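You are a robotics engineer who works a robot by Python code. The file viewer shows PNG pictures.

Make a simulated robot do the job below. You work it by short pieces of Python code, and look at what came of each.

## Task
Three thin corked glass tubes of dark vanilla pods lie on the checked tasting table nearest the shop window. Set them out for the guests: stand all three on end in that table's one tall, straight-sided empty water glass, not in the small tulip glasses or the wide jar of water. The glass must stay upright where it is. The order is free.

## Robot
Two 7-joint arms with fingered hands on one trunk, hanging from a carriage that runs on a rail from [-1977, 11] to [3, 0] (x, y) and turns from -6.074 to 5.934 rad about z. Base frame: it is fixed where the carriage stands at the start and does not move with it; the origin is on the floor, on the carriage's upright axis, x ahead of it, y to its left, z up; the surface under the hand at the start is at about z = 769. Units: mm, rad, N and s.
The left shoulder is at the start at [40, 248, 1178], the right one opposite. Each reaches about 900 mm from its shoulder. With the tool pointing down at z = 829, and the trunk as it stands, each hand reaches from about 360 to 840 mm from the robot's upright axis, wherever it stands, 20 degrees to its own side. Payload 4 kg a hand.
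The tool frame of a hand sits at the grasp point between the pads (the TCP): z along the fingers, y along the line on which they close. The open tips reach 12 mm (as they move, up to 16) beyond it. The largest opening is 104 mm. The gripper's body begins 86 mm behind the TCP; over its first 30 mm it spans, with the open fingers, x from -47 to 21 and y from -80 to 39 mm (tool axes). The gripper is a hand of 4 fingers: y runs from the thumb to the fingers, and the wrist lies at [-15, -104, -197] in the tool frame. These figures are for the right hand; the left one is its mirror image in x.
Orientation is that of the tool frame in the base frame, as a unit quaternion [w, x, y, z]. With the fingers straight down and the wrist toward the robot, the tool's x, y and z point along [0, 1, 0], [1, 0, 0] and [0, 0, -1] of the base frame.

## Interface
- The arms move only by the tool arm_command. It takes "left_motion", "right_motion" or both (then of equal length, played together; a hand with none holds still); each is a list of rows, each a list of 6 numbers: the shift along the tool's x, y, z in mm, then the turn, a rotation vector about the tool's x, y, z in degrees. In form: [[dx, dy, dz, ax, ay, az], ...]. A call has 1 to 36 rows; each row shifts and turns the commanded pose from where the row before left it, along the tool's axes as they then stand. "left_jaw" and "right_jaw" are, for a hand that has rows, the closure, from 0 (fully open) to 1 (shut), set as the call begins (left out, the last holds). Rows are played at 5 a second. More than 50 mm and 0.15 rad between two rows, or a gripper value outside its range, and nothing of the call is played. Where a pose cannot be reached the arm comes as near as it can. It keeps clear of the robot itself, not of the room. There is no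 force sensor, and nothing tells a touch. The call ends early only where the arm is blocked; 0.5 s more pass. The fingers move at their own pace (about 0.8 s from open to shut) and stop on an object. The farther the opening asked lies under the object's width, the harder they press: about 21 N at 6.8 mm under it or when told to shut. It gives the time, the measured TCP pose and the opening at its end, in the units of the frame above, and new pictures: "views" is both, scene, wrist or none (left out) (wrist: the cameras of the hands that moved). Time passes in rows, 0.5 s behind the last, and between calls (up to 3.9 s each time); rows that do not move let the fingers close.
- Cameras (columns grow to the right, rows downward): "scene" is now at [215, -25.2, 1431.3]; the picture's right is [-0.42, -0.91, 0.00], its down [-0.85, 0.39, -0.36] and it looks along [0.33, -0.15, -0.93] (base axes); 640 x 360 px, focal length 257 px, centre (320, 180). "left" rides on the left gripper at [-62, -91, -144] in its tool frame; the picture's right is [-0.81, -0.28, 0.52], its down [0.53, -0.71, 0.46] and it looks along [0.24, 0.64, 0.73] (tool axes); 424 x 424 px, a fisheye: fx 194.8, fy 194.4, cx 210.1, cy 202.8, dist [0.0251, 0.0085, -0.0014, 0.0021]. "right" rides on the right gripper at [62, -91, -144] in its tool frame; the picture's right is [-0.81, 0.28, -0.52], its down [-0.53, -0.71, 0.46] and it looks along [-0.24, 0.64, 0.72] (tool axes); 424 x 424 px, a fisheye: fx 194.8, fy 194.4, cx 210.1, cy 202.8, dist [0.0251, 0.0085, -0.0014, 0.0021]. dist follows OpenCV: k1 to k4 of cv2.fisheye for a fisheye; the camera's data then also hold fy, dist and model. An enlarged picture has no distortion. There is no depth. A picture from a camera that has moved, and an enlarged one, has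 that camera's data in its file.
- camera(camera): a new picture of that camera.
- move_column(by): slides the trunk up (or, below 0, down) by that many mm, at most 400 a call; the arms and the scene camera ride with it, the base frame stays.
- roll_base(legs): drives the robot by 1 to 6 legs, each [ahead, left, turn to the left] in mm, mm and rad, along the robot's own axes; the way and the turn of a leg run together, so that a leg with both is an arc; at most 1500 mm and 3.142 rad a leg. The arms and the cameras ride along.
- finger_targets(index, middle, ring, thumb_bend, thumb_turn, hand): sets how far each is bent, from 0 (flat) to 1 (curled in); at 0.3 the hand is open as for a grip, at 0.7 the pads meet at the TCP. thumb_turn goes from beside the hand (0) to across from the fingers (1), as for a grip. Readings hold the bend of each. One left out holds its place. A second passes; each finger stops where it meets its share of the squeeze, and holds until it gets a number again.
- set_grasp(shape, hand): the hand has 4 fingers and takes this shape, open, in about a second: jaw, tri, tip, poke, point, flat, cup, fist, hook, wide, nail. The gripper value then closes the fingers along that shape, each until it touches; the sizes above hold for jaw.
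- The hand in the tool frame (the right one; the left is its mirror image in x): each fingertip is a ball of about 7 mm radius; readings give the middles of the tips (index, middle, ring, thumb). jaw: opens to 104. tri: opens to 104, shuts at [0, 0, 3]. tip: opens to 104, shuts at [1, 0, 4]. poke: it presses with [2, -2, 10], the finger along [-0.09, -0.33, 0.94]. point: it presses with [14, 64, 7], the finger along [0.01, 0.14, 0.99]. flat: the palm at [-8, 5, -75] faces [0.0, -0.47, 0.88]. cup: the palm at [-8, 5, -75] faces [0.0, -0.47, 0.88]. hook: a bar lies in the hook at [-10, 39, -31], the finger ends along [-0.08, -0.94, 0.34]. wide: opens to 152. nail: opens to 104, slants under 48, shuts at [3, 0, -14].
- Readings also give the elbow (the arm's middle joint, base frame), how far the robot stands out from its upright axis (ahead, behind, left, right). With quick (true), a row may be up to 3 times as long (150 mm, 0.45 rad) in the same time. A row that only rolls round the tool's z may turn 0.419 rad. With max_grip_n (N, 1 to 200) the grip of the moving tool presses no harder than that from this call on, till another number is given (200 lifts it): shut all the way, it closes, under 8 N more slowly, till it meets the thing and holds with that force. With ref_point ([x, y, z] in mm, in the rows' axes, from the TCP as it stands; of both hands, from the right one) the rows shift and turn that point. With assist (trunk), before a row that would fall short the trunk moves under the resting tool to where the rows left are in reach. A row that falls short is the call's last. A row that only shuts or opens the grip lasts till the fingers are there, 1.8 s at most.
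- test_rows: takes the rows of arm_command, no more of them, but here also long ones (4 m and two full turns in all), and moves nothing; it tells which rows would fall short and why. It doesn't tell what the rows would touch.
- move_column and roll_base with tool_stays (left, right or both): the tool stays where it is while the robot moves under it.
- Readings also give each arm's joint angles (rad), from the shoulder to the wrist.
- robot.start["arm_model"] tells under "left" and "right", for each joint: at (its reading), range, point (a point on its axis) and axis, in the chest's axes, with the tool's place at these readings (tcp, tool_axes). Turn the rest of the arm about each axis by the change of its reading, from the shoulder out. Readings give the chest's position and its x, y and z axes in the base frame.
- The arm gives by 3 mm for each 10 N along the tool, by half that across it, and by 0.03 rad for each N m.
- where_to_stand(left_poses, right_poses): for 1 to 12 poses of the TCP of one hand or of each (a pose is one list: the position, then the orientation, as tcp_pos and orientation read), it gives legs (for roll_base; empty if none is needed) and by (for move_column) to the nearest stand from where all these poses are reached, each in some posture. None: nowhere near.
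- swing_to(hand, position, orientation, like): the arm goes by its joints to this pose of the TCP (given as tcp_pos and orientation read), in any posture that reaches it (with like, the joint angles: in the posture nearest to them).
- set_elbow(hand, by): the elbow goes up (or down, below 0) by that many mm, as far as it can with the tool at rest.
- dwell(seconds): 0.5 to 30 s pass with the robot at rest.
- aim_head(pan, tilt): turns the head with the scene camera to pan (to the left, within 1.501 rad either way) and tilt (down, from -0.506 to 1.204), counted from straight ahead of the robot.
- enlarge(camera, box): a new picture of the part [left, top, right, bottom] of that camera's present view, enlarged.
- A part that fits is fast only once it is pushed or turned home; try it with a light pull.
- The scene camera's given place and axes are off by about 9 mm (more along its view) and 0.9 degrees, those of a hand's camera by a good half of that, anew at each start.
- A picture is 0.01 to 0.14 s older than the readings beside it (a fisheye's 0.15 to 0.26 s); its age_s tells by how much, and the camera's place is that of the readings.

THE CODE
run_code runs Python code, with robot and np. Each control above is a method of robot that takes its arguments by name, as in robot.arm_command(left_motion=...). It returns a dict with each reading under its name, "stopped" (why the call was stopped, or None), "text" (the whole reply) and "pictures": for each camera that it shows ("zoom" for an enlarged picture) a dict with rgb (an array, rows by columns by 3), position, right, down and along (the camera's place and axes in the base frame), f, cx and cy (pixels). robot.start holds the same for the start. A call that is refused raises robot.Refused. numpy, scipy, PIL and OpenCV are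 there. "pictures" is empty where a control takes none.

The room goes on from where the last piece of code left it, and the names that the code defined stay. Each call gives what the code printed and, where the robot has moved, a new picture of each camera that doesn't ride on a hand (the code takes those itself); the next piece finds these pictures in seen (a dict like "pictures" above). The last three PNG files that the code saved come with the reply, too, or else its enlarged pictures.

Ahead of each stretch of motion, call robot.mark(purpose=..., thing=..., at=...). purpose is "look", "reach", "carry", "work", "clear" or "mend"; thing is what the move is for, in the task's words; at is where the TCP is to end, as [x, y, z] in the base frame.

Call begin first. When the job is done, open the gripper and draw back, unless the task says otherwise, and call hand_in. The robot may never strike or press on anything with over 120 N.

Request:
begin()

```text
The code runs in /workdir/runs/start0.
time_s: 0.0
left_tcp_pos: [588.9, 158.1, 1209.0]
left_orientation: [0.001, 0.707, 0.707, 0.0]
left_width: 103.7
left_shape: jaw
left_bend: [0.3, 0.3, 0.3, 0.3, 0.97]
left_fingertips: [[-6.6, 57.9, 2.9], [10.8, 59.2, 4.0], [28.0, 59.7, 0.1], [0.3, -58.3, 1.6]]
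left_joint angles: [1.641, 0.621, -1.03, 1.642, 1.119, -1.763, 0.848]
left_elbow: [314.6, 415.8, 1211.5]
right_tcp_pos: [554.7, -309.7, 1162.9]
right_orientation: [0.0, 0.707, 0.707, 0.0]
right_width: 103.5
right_shape: jaw
right_bend: [0.3, 0.3, 0.3, 0.3, 0.97]
right_fingertips: [[6.5, 57.4, 3.1], [-11.6, 59.8, 3.3], [-28.1, 58.6, -0.8], [-0.5, -59.4, 1.8]]
right_joint angles: [1.428, 1.045, -0.883, 1.85, -1.929, 1.642, -2.482]
right_elbow: [222.6, -514.9, 1171.7]
trunk travel left (down, up): [-300.0, 463.0]
robot x, y, heading: [3.5, -4.1, -0.002]
stands out: [665.0, 94.0, 498.0, 597.0]
chest position: [0.5, -0.3, 1178.1]
chest axes: [[1.0, 0.0, 0.0], [0.0, 1.0, 0.0], [0.0, 0.0, 1.0]]
head pan, tilt: [-0.429, 1.201]
at 0 s; pictures: scene
```

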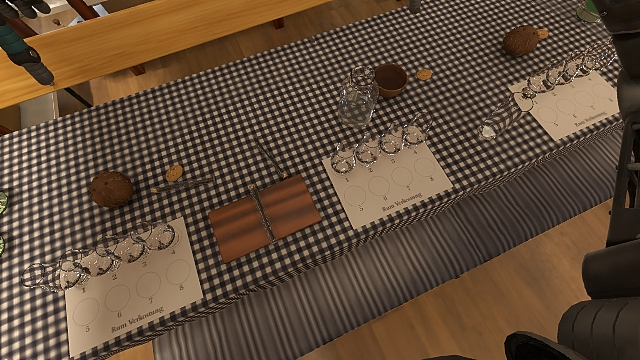

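```python
from PIL import Image
import json
print({k:v for k,v in robot.start.items() if k not in('pictures','text')})
p=robot.start['pictures']['scene']
print({k:v for k,v in p.items() if k!='rgb'})
z1=robot.enlarge(camera='scene',box=[130,120,330,250])
z2=robot.enlarge(camera='scene',box=[440,50,600,160])
z3=robot.enlarge(camera='scene',box=[300,40,460,170])
print({k:v for k,v in z1['pictures']['zoom'].items() if k!='rgb'}, z1['pictures']['zoom']['rgb'].shape)
```

```text
{'stopped': None, 'time_s': 0.0, 'left_tcp_pos': [588.9, 158.1, 1209.0], 'left_orientation': [0.001, 0.707, 0.707, 0.0], 'left_width': 103.7, 'left_shape': 'jaw', 'left_bend': [0.3, 0.3, 0.3, 0.3, 0.97], 'left_fingertips': [[-6.6, 57.9, 2.9], [10.8, 59.2, 4.0], [28.0, 59.7, 0.1], [0.3, -58.3, 1.6]], 'left_joint angles': [1.641, 0.621, -1.03, 1.642, 1.119, -1.763, 0.848], 'left_elbow': [314.6, 415.8, 1211.5], 'right_tcp_pos': [554.7, -309.7, 1162.9], 'right_orientation': [0.0, 0.707, 0.707, 0.0], 'right_width': 103.5, 'right_shape': 'jaw', 'right_bend': [0.3, 0.3, 0.3, 0.3, 0.97], 'right_fingertips': [[6.5, 57.4, 3.1], [-11.6, 59.8, 3.3], [-28.1, 58.6, -0.8], [-0.5, -59.4, 1.8]], 'right_joint angles': [1.428, 1.045, -0.883, 1.85, -1.929, 1.642, -2.482], 'right_elbow': [222.6, -514.9, 1171.7], 'trunk travel left (down, up)': [-300.0, 463.0], 'robot x, y, heading': [3.5, -4.1, -0.002], 'stands out': [665.0, 94.0, 498.0, 597.0], 'chest position': [0.5, -0.3, 1178.1], 'chest axes': [[1.0, 0.0, 0.0], [0.0, 1.0, 0.0], [0.0, 0.0, 1.0]], 'head pan, tilt': [-0.429, 1.201], 'arm_model': {'left': {'at': [1.64078, 0.62221, -1.03027, 1.64183, 1.11788, -1.76296, 0.84875], 'range': [[-1.15192, 2.96706], [-0.40143, 2.56563], [-2.56563, 2.56563], [0.03491, 2.51327], [-2.86234, 2.86234], [-2.00713, 2.00713], [-3.00197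, 3.00197]], 'point': [[40.0, 176.5, 0.0], [40.0, 248.3, 0.0], [118.9, 305.0, 5.5], [317.2, 416.0, 35.3], [388.6, 349.5, 99.3], [485.1, 173.5, 229.1], [518.1, 173.5, 185.1]], 'axis': [[0.0, -1.0, 0.0], [-0.0699, 0.0, 0.9976], [-0.8106, -0.5828, -0.0568], [0.3591, -0.4182, -0.8343], [-0.4038, 0.7364, -0.5429], [-0.5995, -0.6612, -0.451], [-0.6013, 0.0001, 0.799]], 'slides': [False, False, False, False, False, False, False], 'tcp': [589.4, 158.4, 31.8], 'tool_axes': [[-0.0003, 1.0, -0.0004], [1.0, 0.0003, -0.0007], [-0.0007, -0.0004, -1.0]]}, 'right': {'at': [1.42733, 1.04458, -0.88279, 1.85022, -1.92946, 1.64323, -2.48203], 'range': [[-1.15192, 2.96706], [-0.40143, 2.56563], [-2.56563, 2.56563], [0.03491, 2.51327], [-2.86234, 2.86234], [-2.00713, 2.00713], [-3.00197, 3.00197]], 'point': [[40.0, -176.5, 0.0], [40.0, -248.3, 0.0], [88.4, -332.4, -7.0], [224.4, -516.9, -6.9], [311.4, -470.4, 55.3], [451.4, -324.3, 182.5], [484.5, -324.3, 138.6]], 'axis': [[0.0, -1.0, 0.0], [-0.143, 0.0, -0.9897], [0.4971, -0.8647, -0.0718], [-0.4329, -0.3189, 0.8431], [0.5857, 0.6114, 0.532], [-0.4896, 0.7901, -0.3689], [0.6018, 0.0001, -0.7986]], 'slides': [False, False, False, False, False, False, False], 'tcp': [555.8, -309.3, -14.7], 'tool_axes': [[-0.0003, 1.0, -0.0001], [1.0, 0.0003, 0.0], [0.0, -0.0001, -1.0]]}}}
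{'position': array([ 215. ,  -25.2, 1431.3]), 'right': array([-0.4164, -0.9092,  0.    ]), 'down': array([-0.8474,  0.3881, -0.3624]), 'along': array([ 0.3295, -0.1509, -0.932 ]), 'f': 257.3, 'cx': 320.0, 'cy': 180.0, 'age_s': 0.111}
{'position': array([ 215. ,  -25.2, 1431.3]), 'right': array([-0.4164, -0.9092,  0.    ]), 'down': array([-0.8474,  0.3881, -0.3624]), 'along': array([ 0.3295, -0.1509, -0.932 ]), 'f': 712.5, 'cx': 569.2, 'cy': 166.2, 'age_s': 0.111} (360, 640, 3)
at 0 s; pictures: 002_zoom.png, 003_zoom.png, 004_zoom.png
```

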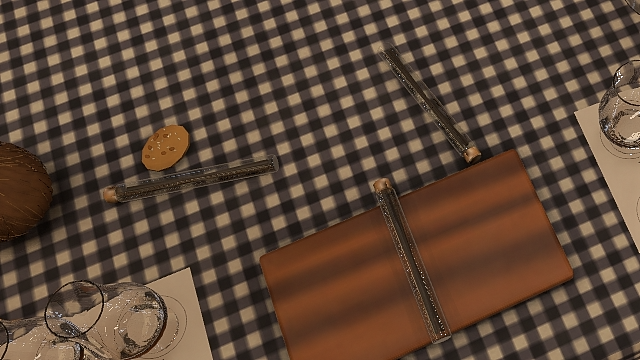

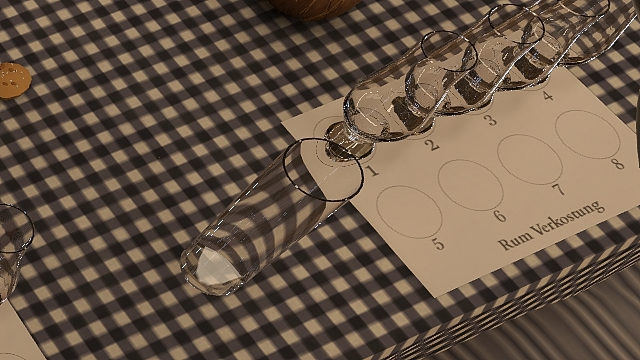

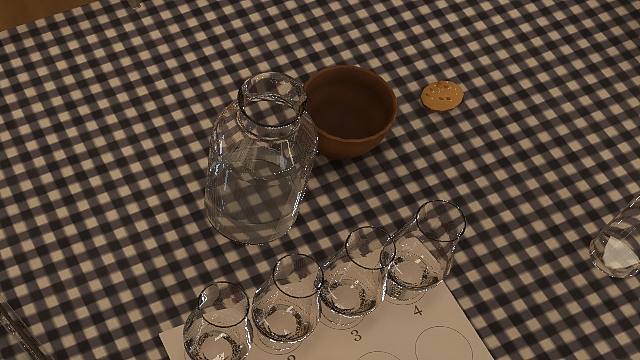

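```python
import cv2
def ray(p,u,v):
    if 'dist' in p and p.get('model','')!='' and p.get('dist') is not None and np.any(np.array(p['dist'])!=0):
        K=np.array([[p['f'],0,p['cx']],[0,p.get('fy',p['f']),p['cy']],[0,0,1]],float)
        q=cv2.fisheye.undistortPoints(np.array([[[u,v]]],float),K,np.array(p['dist'],float))[0,0]
        x,y=q
    else:
        x=(u-p['cx'])/p['f']; y=(v-p['cy'])/p.get('fy',p['f'])
    d=np.array(p['right'])*x+np.array(p['down'])*y+np.array(p['along'])
    return np.array(p['position'],float),d/np.linalg.norm(d)
def onz(p,u,v,z):
    o,d=ray(p,u,v); return o+d*(z-o[2])/d[2]
def proj(p,P):
    r=np.array(P,float)-np.array(p['position'])
    c=np.array([r@p['right'],r@p['down'],r@p['along']])
    if 'dist' in p and p.get('dist') is not None and np.any(np.array(p['dist'])!=0):
        K=np.array([[p['f'],0,p['cx']],[0,p.get('fy',p['f']),p['cy']],[0,0,1]],float)
        return cv2.fisheye.projectPoints(c.reshape(1,1,3),np.zeros(3),np.zeros(3),K,np.array(p['dist'],float))[0][0,0]
    return np.array([p['cx']+p['f']*c[0]/c[2],p['cy']+p.get('fy',p['f'])*c[1]/c[2]])
def save(p,name,s=1):
    im=Image.fromarray(p['rgb'] if isinstance(p,dict) else p)
    if s!=1: im=im.resize((int(im.width*s),int(im.height*s)),Image.LANCZOS)
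    im.save(name)
cl=robot.camera(camera='left')['pictures']; cr=robot.camera(camera='right')['pictures']
print(cl.keys()); 
cl=cl['left'];cr=cr['right']
print({k:v for k,v in cl.items() if k!='rgb'})
save(cl,'l.png',2);save(cr,'r.png',2)
save(robot.camera(camera='scene')['pictures']['scene'],'s.png',2.5)
```

```text
dict_keys(['left'])
{'position': array([ 498. ,   96. , 1352.5]), 'right': array([-0.2754, -0.8109, -0.5163]), 'down': array([-0.7134,  0.5323, -0.4556]), 'along': array([ 0.6443,  0.243 , -0.7251]), 'f': 194.8, 'cx': 210.1, 'cy': 202.8, 'fy': 194.4, 'dist': array([ 0.0251,  0.0085, -0.0014,  0.0021]), 'model': 'fisheye', 'age_s': 0.178}
at 0 s; pictures: l.png, r.png, s.png
```

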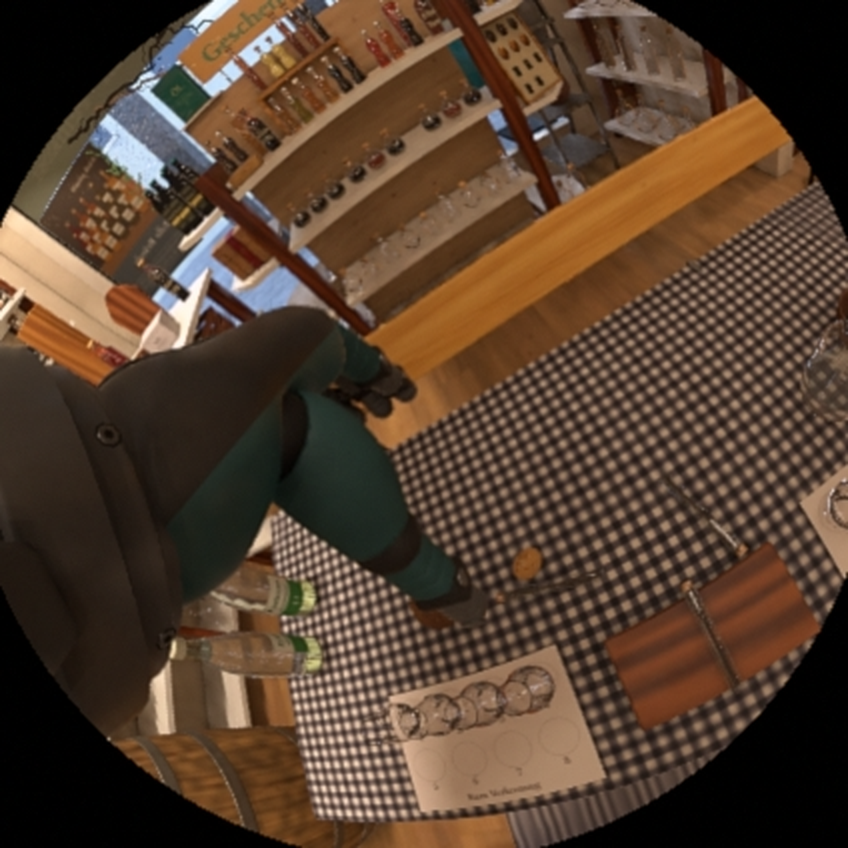

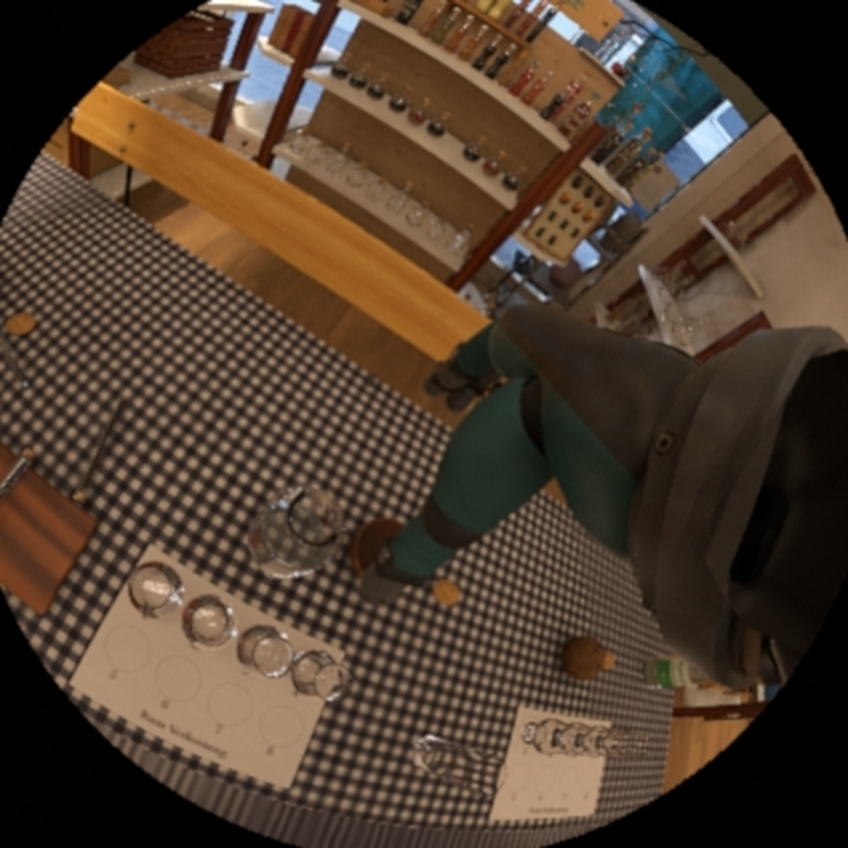

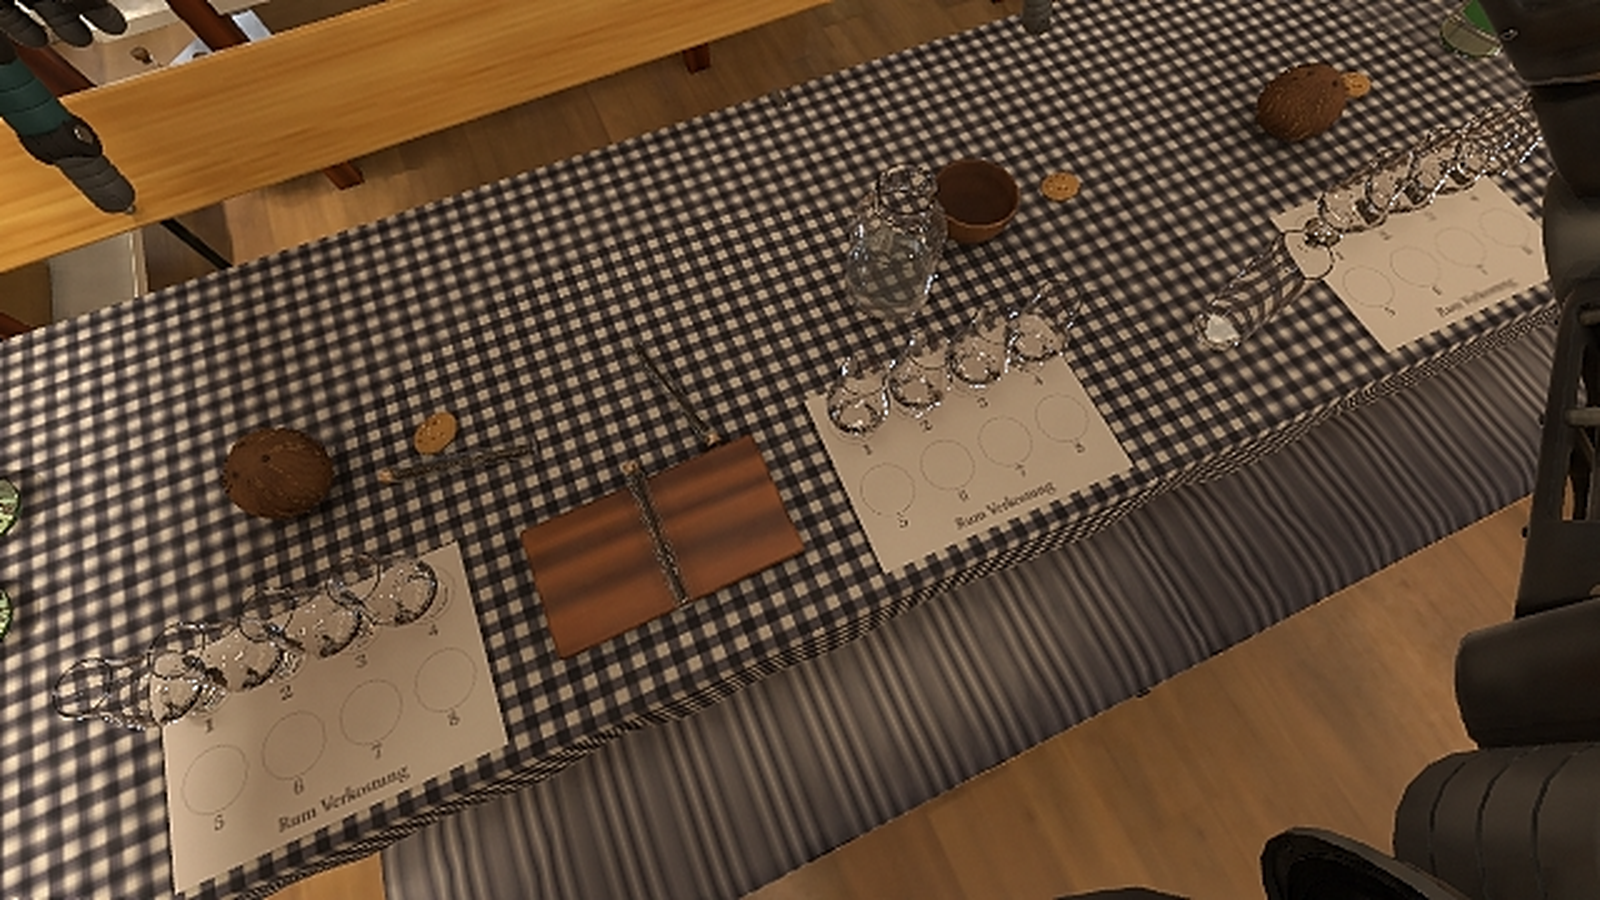

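```python
def zoom(cam,cx,cy,w,h=None,name=None,s=2):
    if h is None: h = w*360/640 if cam=='scene' else w
    z=robot.enlarge(camera=cam,box=[int(round(cx-w/2)),int(round(cy-h/2)),int(round(cx+w/2)),int(round(cy+h/2))])['pictures']['zoom']
    if name: save(z,name,s)
    return z
zA=zoom('scene',183,185,96,name='a.png')
zB=zoom('scene',271,158,96,name='b.png')
zC=zoom('scene',262,213,112,name='c.png')
for z in (zA,zB,zC): print(z['f'],z['cx'],z['cy'],z['rgb'].shape)
```

```text
1715.2 1233.3 146.7 (360, 640, 3)
1715.2 646.7 326.7 (360, 640, 3)
1470.2 651.4 -8.6 (360, 640, 3)
at 0 s; pictures: a.png, b.png, c.png
```

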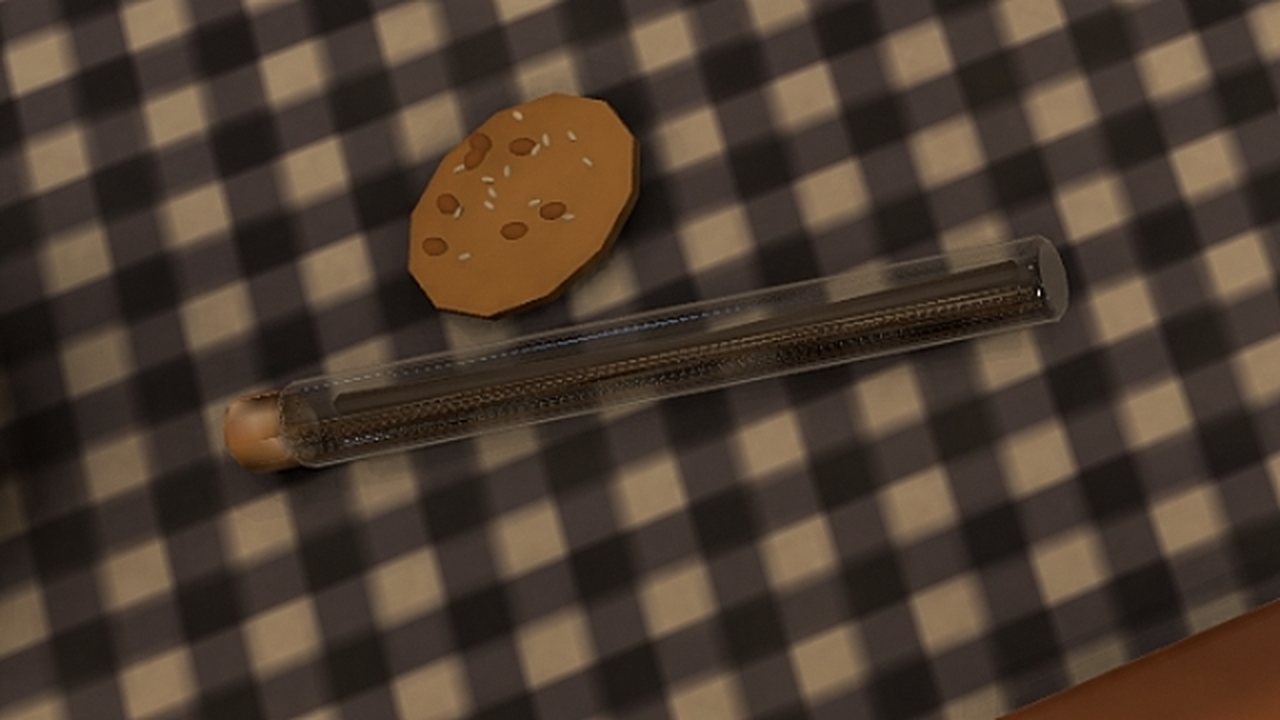

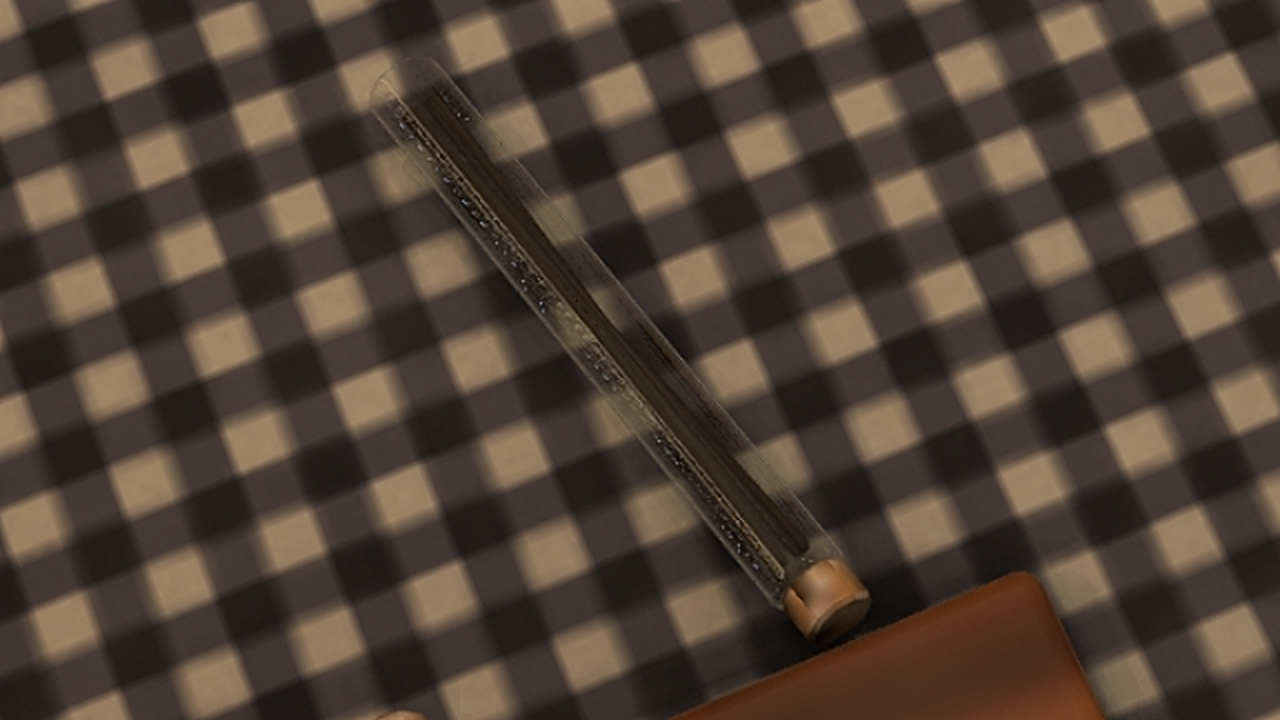

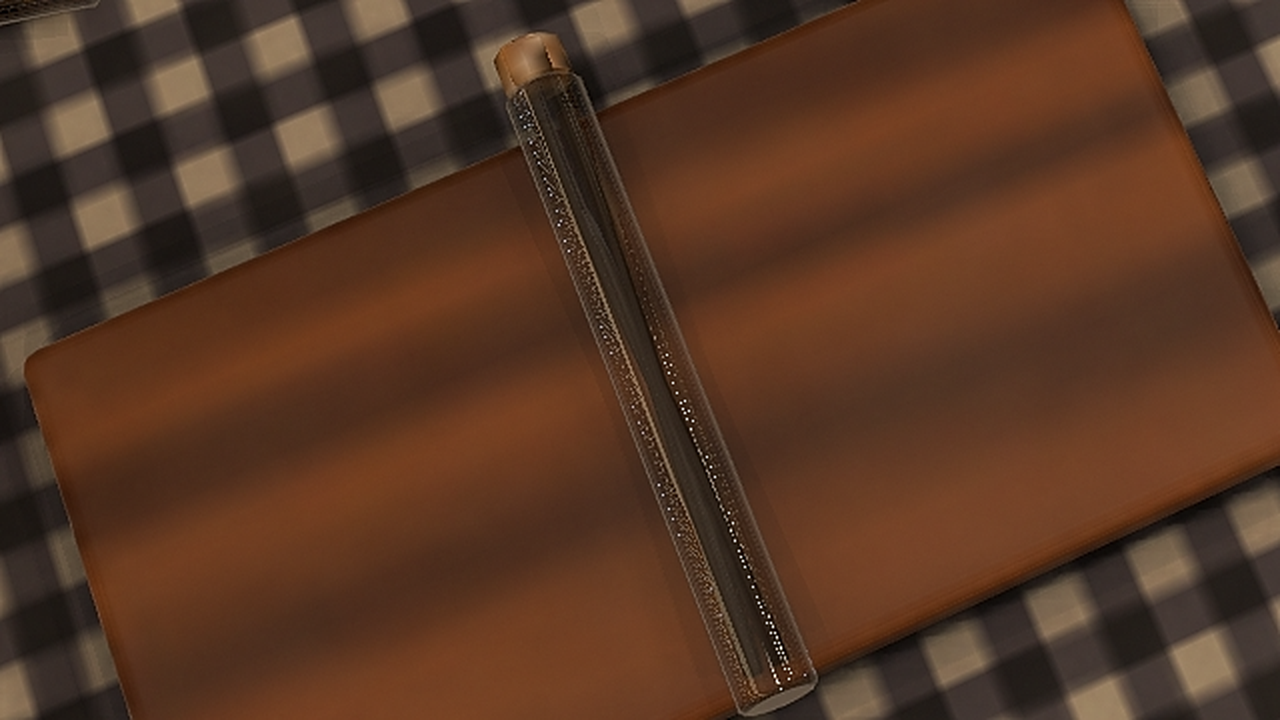

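```python
zL=zoom('left',325,292,170,name='a.png',s=2.5)
zR=zoom('right',40,225,100,name='b.png',s=2.5)
zG=zoom('scene',505,116,96,name='c.png')
for z in (zL,zR,zG): print({k:v for k,v in z.items() if k!='rgb'},z['rgb'].shape)
for nm,z,a,b in (('A',zA,(228,433),(1052,279)),('B',zB,(842,617),(402,80)),('C',zC,(528,42),(780,697))):
    for h in (777,790):
        P=onz(z,a[0]/2,a[1]/2,h);Q=onz(z,b[0]/2,b[1]/2,h);print(nm,h,P.round(1),Q.round(1),np.linalg.norm(P-Q).round(1))
```

```text
Traceback (most recent call last):
  File "code4", line 3, in <module>
    zR=zoom('right',40,225,100,name='b.png',s=2.5)
  File "code3", line 4, in zoom
    z=robot.enlarge(camera=cam,box=[int(round(cx-w/2)),int(round(cy-h/2)),int(round(cx+w/2)),int(round(cy+h/2))])['pictures']['zoom']
      ~~~~~~~~~~~~~^^^^^^^^^^^^^^^^^^^^^^^^^^^^^^^^^^^^^^^^^^^^^^^^^^^^^^^^^^^^^^^^^^^^^^^^^^^^^^^^^^^^^^^^^^^^^^
Refused: -10 is not a number from 0 to 424
at 0 s; pictures: a.png
```

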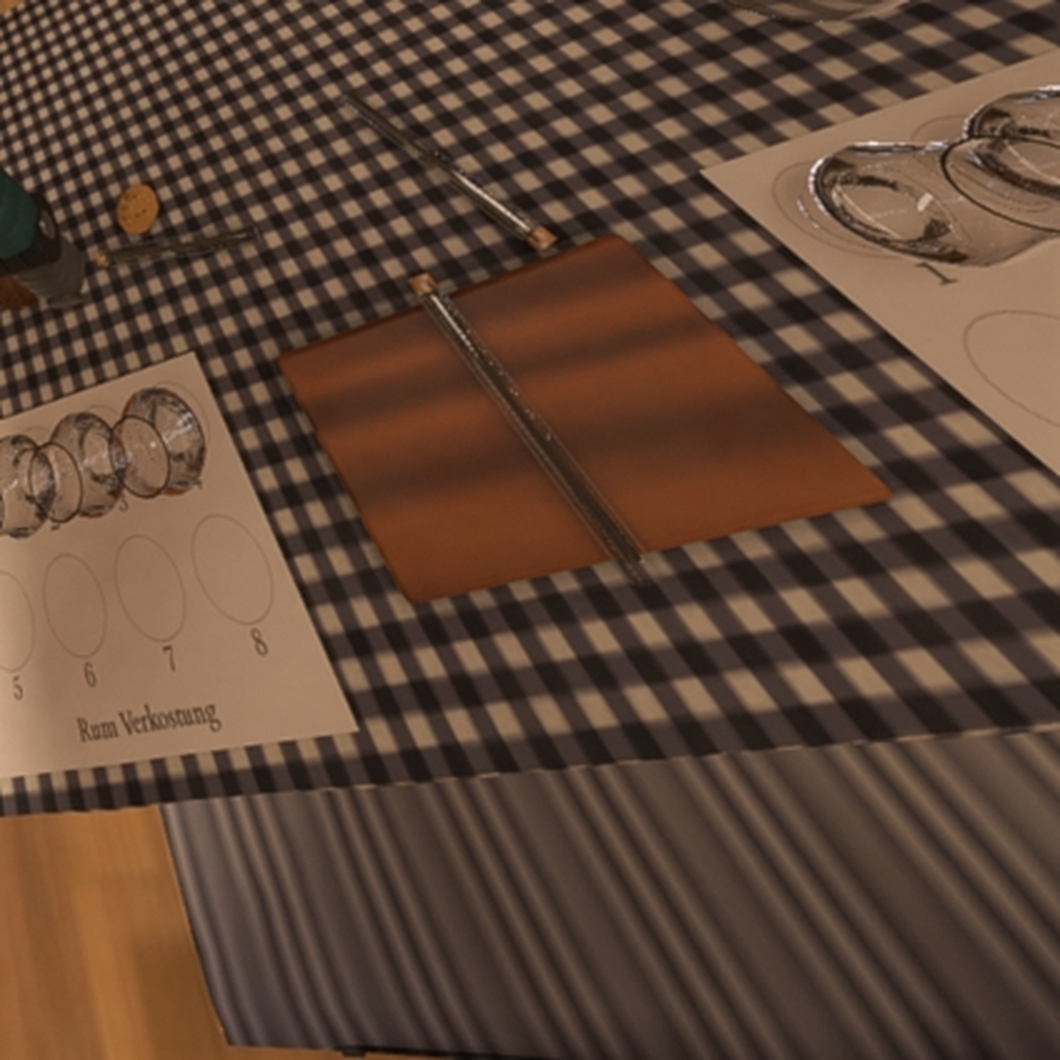

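```python
zR=zoom('right',52,235,100,name='b.png',s=2.5)
zG=zoom('scene',505,116,96,name='c.png')
zRG=zoom('right',230,380,70,name='d.png',s=2.5)
for z in (zL,zR,zG,zRG): print({k:v for k,v in z.items() if k!='rgb'},z['rgb'].shape)
for nm,z,a,b in (('A',zA,(228,433),(1052,279)),('B',zB,(842,617),(402,80)),('C',zC,(528,42),(780,697))):
    for h in (777,790):
        P=onz(z,a[0]/2,a[1]/2,h);Q=onz(z,b[0]/2,b[1]/2,h);print(nm,h,P.round(1),Q.round(1),np.linalg.norm(P-Q).round(1))
```

```text
{'position': array([ 498. ,   96. , 1352.5]), 'right': array([-0.2754, -0.8109, -0.5163]), 'down': array([-0.7134,  0.5323, -0.4556]), 'along': array([ 0.6443,  0.243 , -0.7251]), 'f': 199.7, 'cx': -4.6, 'cy': -4.6, 'age_s': 0.178} (424, 424, 3)
{'position': array([ 463.7, -247.6, 1305.5]), 'right': array([ 0.2754, -0.8103,  0.5171]), 'down': array([-0.7126, -0.5332, -0.4559]), 'along': array([ 0.6452, -0.2429, -0.7243]), 'f': 350.4, 'cx': 639.5, 'cy': 110.4, 'age_s': 0.193} (424, 424, 3)
{'position': array([ 215. ,  -25.2, 1431.3]), 'right': array([-0.4164, -0.9092,  0.    ]), 'down': array([-0.8474,  0.3881, -0.3624]), 'along': array([ 0.3295, -0.1509, -0.932 ]), 'f': 1715.2, 'cx': -913.3, 'cy': 606.7, 'age_s': 0.111} (360, 640, 3)
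{'position': array([ 463.7, -247.6, 1305.5]), 'right': array([ 0.2754, -0.8103,  0.5171]), 'down': array([-0.7126, -0.5332, -0.4559]), 'along': array([ 0.6452, -0.2429, -0.7243]), 'f': 452.4, 'cx': 133.8, 'cy': -398.2, 'age_s': 0.193} (424, 424, 3)
A 777 [606.7 291.5 777. ] [569.9 131.2 777. ] 164.4
A 790 [598.9 285.2 790. ] [562.9 128.1 790. ] 161.2
B 777 [492.2 -50.1 777. ] [650.   -9.8 777. ] 162.8
B 790 [486.7 -49.6 790. ] [641.4 -10.1 790. ] 159.6
C 777 [509.1  42.  777. ] [341.8  42.2 777. ] 167.2
C 790 [503.2  40.7 790. ] [339.3  40.8 790. ] 163.9
at 0 s; pictures: b.png, c.png, d.png
```

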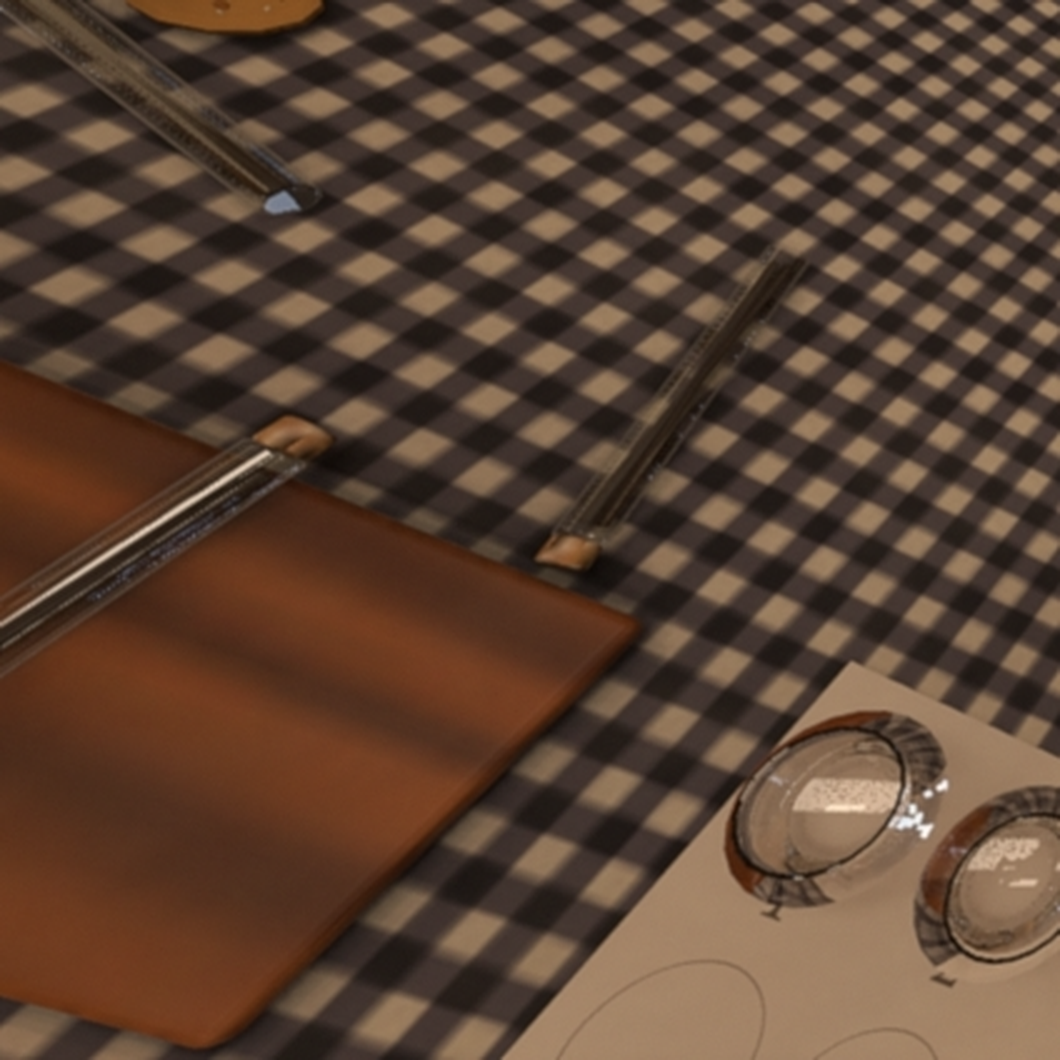

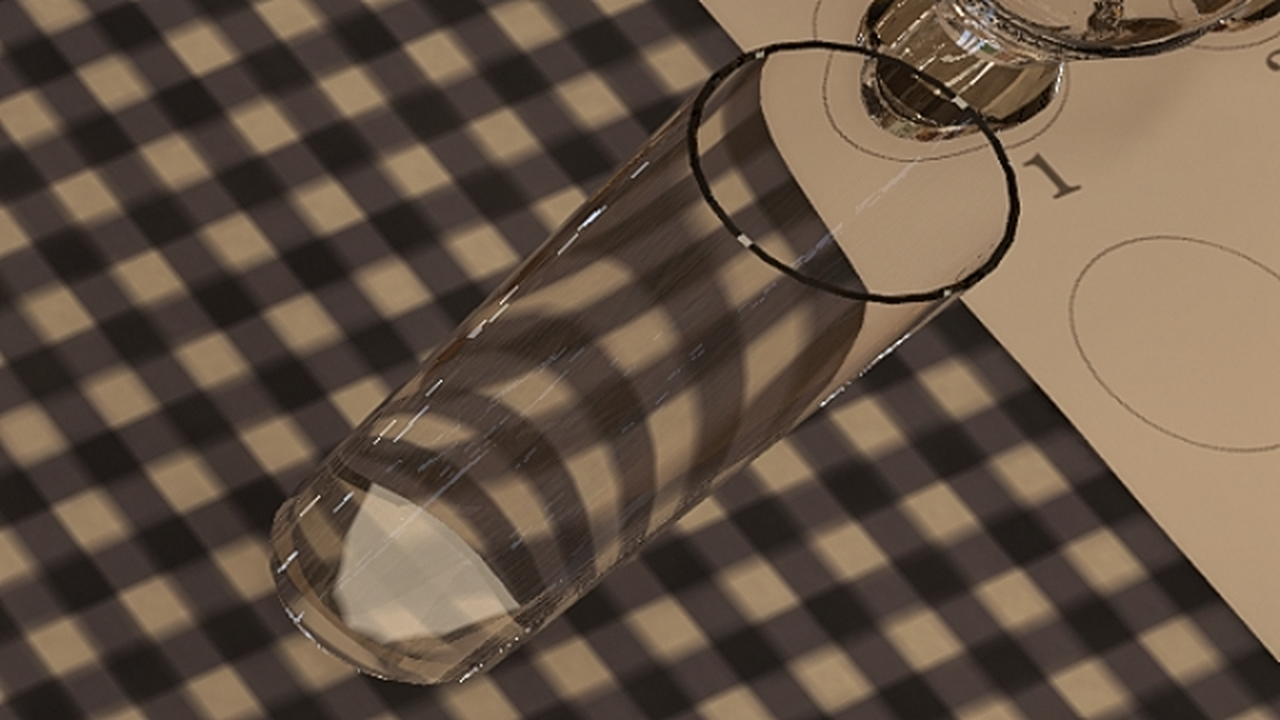

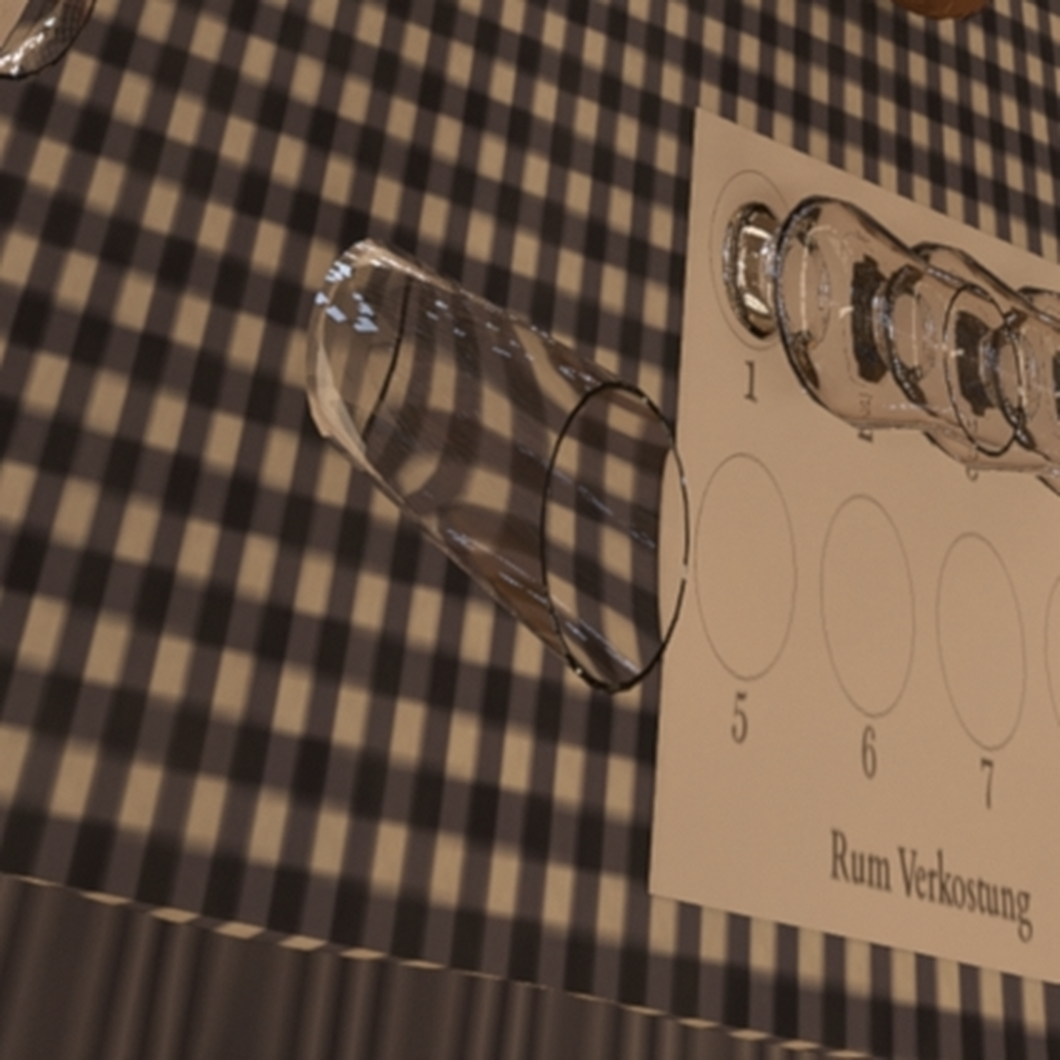

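```python
def tri(obs):
    A=np.zeros((3,3));b=np.zeros(3);R=[]
    for p,u,v in obs:
        o,d=ray(p,u,v);M=np.eye(3)-np.outer(d,d);A+=M;b+=M@o;R.append((o,M))
    X=np.linalg.solve(A,b)
    return X.round(1),[round(float(np.linalg.norm(M@(X-o))),1) for o,M in R]
S0=robot.start['pictures']['scene']
print('board',tri([(zB,1030/2,575/2),(zR,638/2.5,622/2.5),(zL,615/2.5,236/2.5)]))
print('sheet2',tri([(S0,806/2.5,397/2.5),(zR,851/2.5,661/2.5),(zL,700/2.5,172/2.5)]))
print('corkB',tri([(zB,828/2,600/2),(zR,568/2.5,552/2.5),(zL,541/2.5,239/2.5)]))
print('corkC',tri([(zC,533/2,62/2),(zR,293/2.5,437/2.5),(zL,422/2.5,286/2.5)]))
print('botA',tri([(zA,1052/2,279/2),(zR,295/2.5,199/2.5),(zL,257/2.5,233/2.5)]))
print('corkA',tri([(zA,252/2,432/2),(zL,101/2.5,261/2.5)]))
print('rim',tri([(zG,853/2,171/2),(zRG,616/2.5,536/2.5)]))
z2p=z2['pictures']['zoom']
print('sheet3',tri([(z2p,281,122),(zRG,697/2.5,106/2.5)]),tri([(z2p,437,297),(zRG,650/2.5,893/2.5)]))
for h in (890,900,910,920):
    pts=np.array([onz(zG,u/2,v/2,h) for u,v in [(692,140),(745,241),(860,296),(950,292),(1015,200),(960,102),(810,44),(760,54)]])
    A=np.c_[2*pts[:,:2],np.ones(len(pts))];s=np.linalg.lstsq(A,(pts[:,:2]**2).sum(1),rcond=None)[0]
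    print(h,s[:2].round(1),np.sqrt(s[2]+s[0]**2+s[1]**2).round(1))
print(onz(zG,410/2,575/2,769), onz(zG,270/2,560/2,769),onz(zG,420/2,685/2,769),onz(zG,310/2,640/2,769))
```

```text
board (array([482.9, -89.3, 776.7]), [1.9, 3.5, 4.9])
sheet2 (array([ 499.3, -162.5,  774.7]), [3.7, 2.8, 6.2])
corkB (array([495.5, -50.7, 776.1]), [2.5, 3.6, 4.5])
corkC (array([495.2,  39.2, 789.4]), [3.5, 3.9, 5.0])
botA (array([572. , 129.3, 767.9]), [4.5, 3.6, 4.1])
corkA (array([596.8, 278.4, 791.2]), [1.8, 1.8])
rim (array([ 380. , -632. ,  914.3]), [6.1, 6.1])
sheet3 (array([ 482.4, -788.3,  783.4]), [6.3, 6.3]) (array([ 274.4, -796.8,  773.6]), [7.4, 7.4])
890 [ 387.5 -670.1] 29.8
900 [ 384.3 -658.2] 29.3
910 [ 381.1 -646.3] 28.7
920 [ 377.9 -634.4] 28.2
[ 380.24729983 -650.24013504  769.        ] [ 396.43672742 -624.21287868  769.        ] [ 356.5981427  -634.54656975  769.        ] [ 375.96723426 -619.58203057  769.        ]
at 0 s; pictures: none, as the robot has not moved
```

```python
from scipy.spatial.transform import Rotation as Rot
from scipy.optimize import least_squares
from scipy import ndimage as ndi
def projN(p,P):
    P=np.asarray(P,float).reshape(-1,3)
    r=P-np.array(p['position'])
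    c=np.stack([r@p['right'],r@p['down'],r@p['along']],1)
    if p.get('model')=='fisheye':
        rr=np.hypot(c[:,0],c[:,1])+1e-9;th=np.arctan2(rr,c[:,2]);k=p['dist']
        td=th*(1+k[0]*th**2+k[1]*th**4+k[2]*th**6+k[3]*th**8)
        return np.stack([p['cx']+p['f']*td*c[:,0]/rr,p['cy']+p['fy']*td*c[:,1]/rr],1)
    zz=np.where(c[:,2]>1e-3,c[:,2],1e-3)
    return np.stack([p['cx']+p['f']*c[:,0]/zz,p['cy']+p.get('fy',p['f'])*c[:,1]/zz],1)
def ortho(p,x0,x1,y0,y1,z,res=1.0,off=0.5):
    # picture: up = +x, left = +y
    xs=np.arange(x1,x0,-res);ys=np.arange(y1,y0,-res)
    X,Y=np.meshgrid(xs,ys,indexing='ij')
    uv=projN(p,np.stack([X.ravel(),Y.ravel(),np.full(X.size,z)],1))-off
    uv=np.clip(uv,-5000,5000)
    return cv2.remap(np.ascontiguousarray(p['rgb']),uv[:,0].reshape(X.shape).astype(np.float32),uv[:,1].reshape(X.shape).astype(np.float32),cv2.INTER_CUBIC)
ims=[ortho(p,200,1000,-1000,700,769,1.25) for p in (S0,cl,cr)]
save(np.vstack(ims),'a.png')
```

```text
at 0 s; pictures: a.png
```

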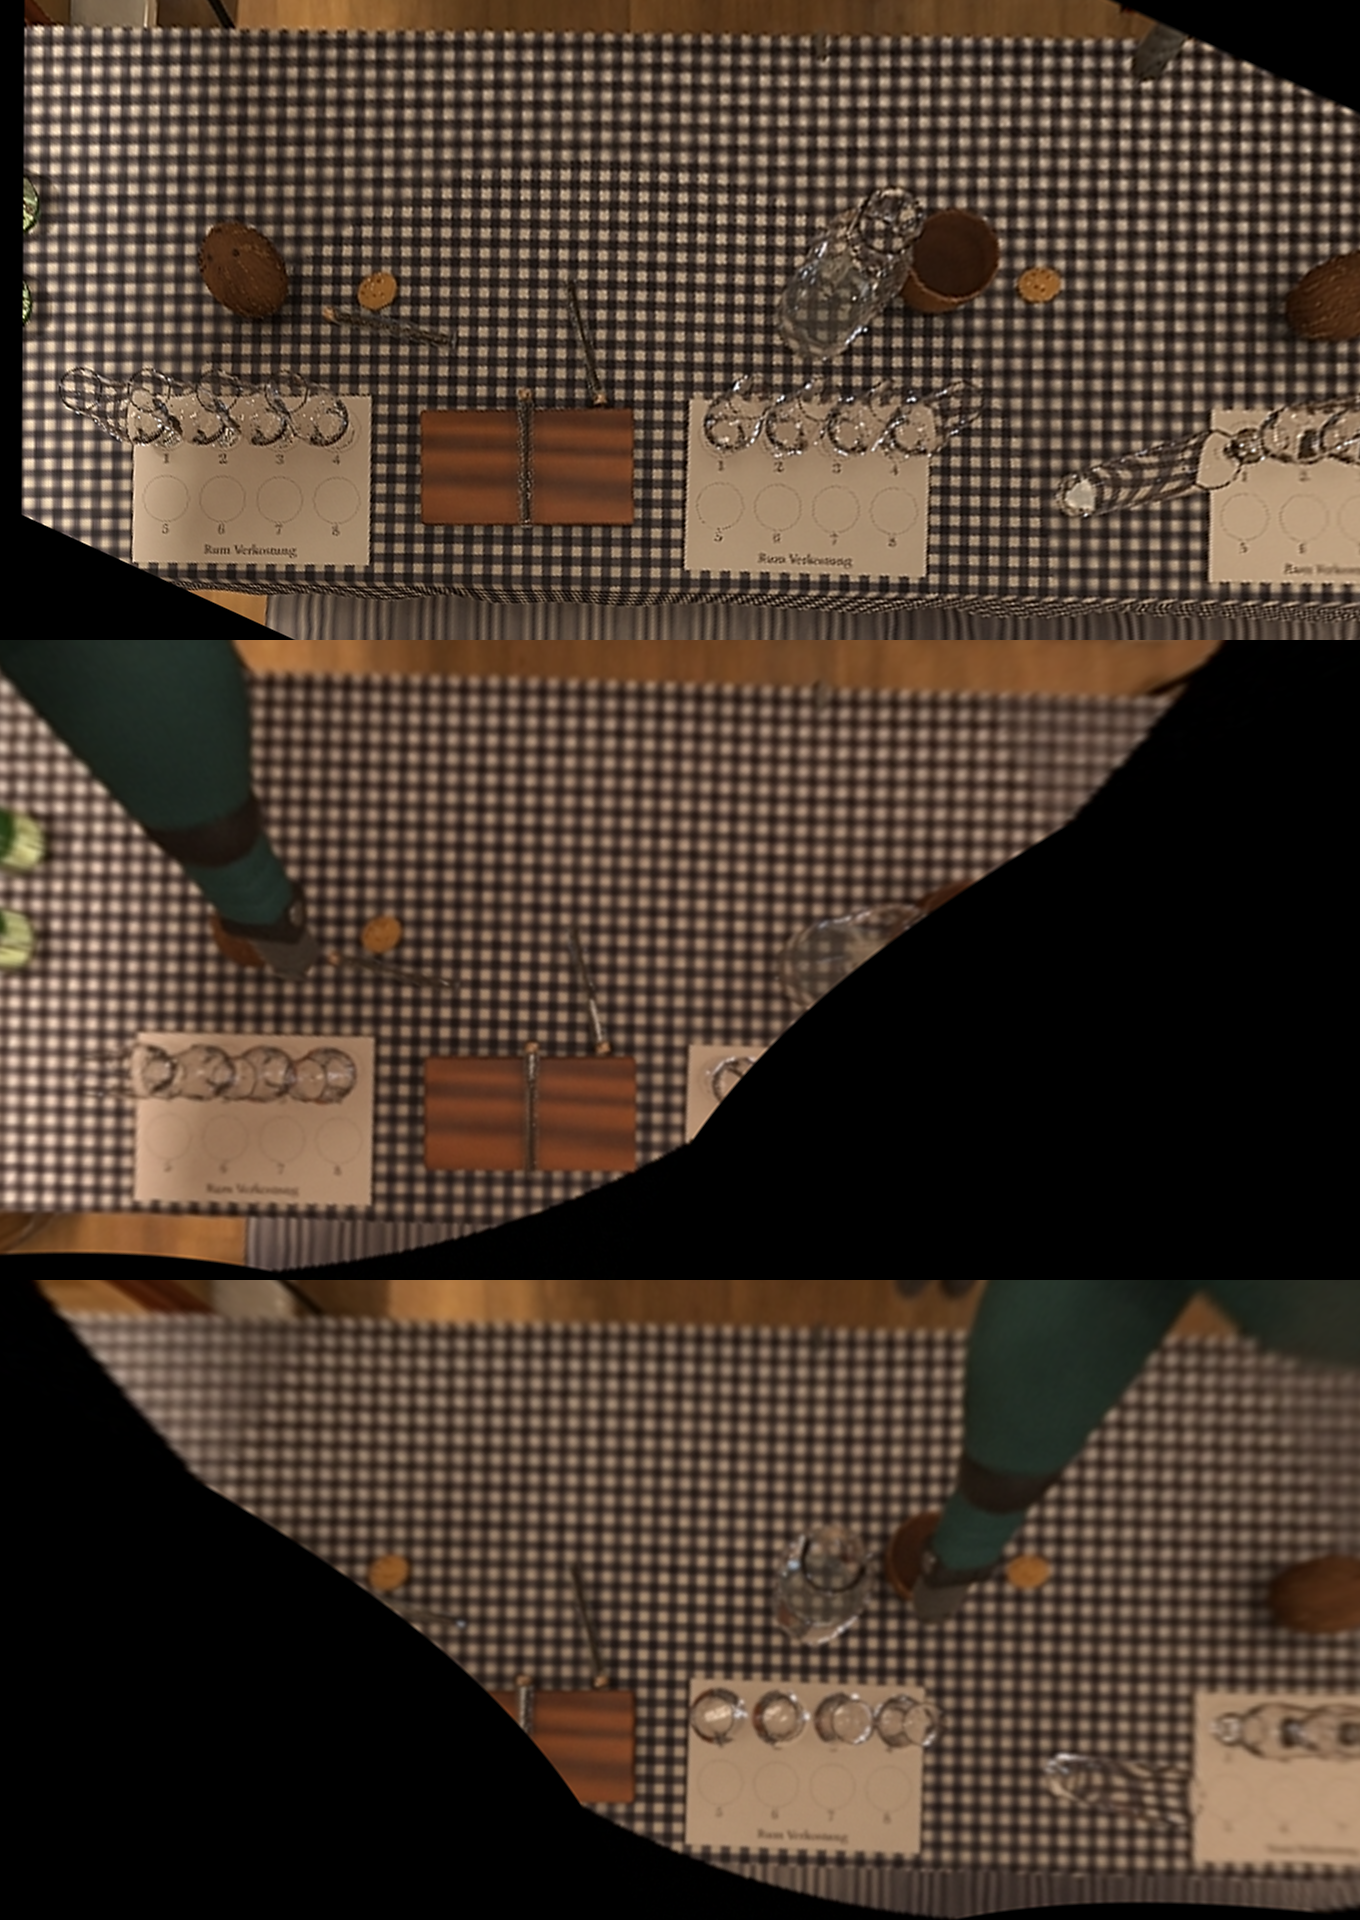

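```python
def R_of(p):
    M=np.stack([p['right'],p['down'],p['along']],1)
    U,_,Vt=np.linalg.svd(M);return U@Vt
def corr(p,e):
    # e: 3 shift (mm, camera axes), 3 turn (rad, camera axes)
    R=R_of(p);q=dict(p);q['position']=np.array(p['position'])+R@e[:3]
    R2=R@Rot.from_rotvec(e[3:]).as_matrix();q['right'],q['down'],q['along']=R2.T;return q
def blobs(p,pc,z=769,box=(270,940,-1100,650),res=1.0,per=24.0):
    x0,x1,y0,y1=box
    im=ortho(pc,x0,x1,y0,y1,z,res).astype(np.float32)
    g=im.mean(2);valid=ndi.minimum_filter(g,int(30/res))>1
    gl=np.log(g+8)
    d=ndi.gaussian_filter(g,3.5/res)/(ndi.gaussian_filter(g,14/res)+1)
    mx=(d==ndi.maximum_filter(d,int(15/res)))&(d>1.2)&valid
    out=[]
    k=int(round(15/res));t=np.arange(-k,k+1)*res
    T=np.outer(np.cos(2*np.pi*t/per),np.ones_like(t))+np.outer(np.ones_like(t),np.cos(2*np.pi*t/per))
    T=T+0.35*np.outer(np.cos(2*np.pi*t/per),np.cos(2*np.pi*t/per))
    for i,j in zip(*np.nonzero(mx)):
        if i<k+1 or j<k+1 or i>=g.shape[0]-k-1 or j>=g.shape[1]-k-1: continue
        pa=g[i-k:i+k+1,j-k:j+k+1]
        cc=np.corrcoef(pa.ravel(),T.ravel())[0,1]
        if cc<0.85: continue
        di=0.5*(d[i-1,j]-d[i+1,j])/(d[i-1,j]-2*d[i,j]+d[i+1,j]);dj=0.5*(d[i,j-1]-d[i,j+1])/(d[i,j-1]-2*d[i,j]+d[i,j+1])
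        out.append([x1-(i+di)*res,y1-(j+dj)*res,z])
    out=np.array(out).reshape(-1,3)
    return out,projN(pc,out)
def tiles(cam,boxes):
    return [robot.enlarge(camera=cam,box=b)['pictures']['zoom'] for b in boxes]
TS=tiles('scene',[[0,90,213,210],[150,60,363,180],[170,180,383,300],[330,10,543,130],[400,90,613,210]])
TL=tiles('left',[[200,200,300,300],[280,180,380,280],[270,260,370,360],[320,120,410,210],[140,300,240,400]])
TR=tiles('right',[[10,130,110,230],[70,160,170,260],[20,220,120,320],[150,290,250,390],[230,270,320,360]])
BL={}
for nm,T in (('scene',TS),('left',TL),('right',TR)):
    BL[nm]=[blobs(t,t) for t in T];print(nm,[len(b[0]) for b in BL[nm]])
for nm in BL:
    P=np.vstack([b[0] for b in BL[nm]]);dd=np.linalg.norm(P[:,:2]-[570,-110],axis=1);print(nm,P[np.argsort(dd)[:7],:2].round(1).tolist())
for n in 'abc': Image.new('RGB',(8,8)).save(n+'.png')
```

```text
scene [230, 315, 53, 346, 95]
left [138, 184, 59, 213, 93]
right [257, 157, 83, 172, 257]
scene [[581.1, -100.0], [556.3, -99.7], [580.4, -124.6], [555.8, -124.3], [581.5, -75.5], [605.8, -100.4], [556.7, -74.9]]
left [[575.2, -100.6], [574.2, -124.9], [550.7, -100.1], [599.6, -101.2], [598.7, -125.5], [575.9, -76.5], [551.6, -75.8]]
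right [[579.9, -104.8], [579.9, -104.6], [555.9, -104.3], [555.9, -104.2], [578.9, -128.3], [579.2, -128.4], [579.2, -128.5]]
at 0 s; pictures: a.png, b.png, c.png
```

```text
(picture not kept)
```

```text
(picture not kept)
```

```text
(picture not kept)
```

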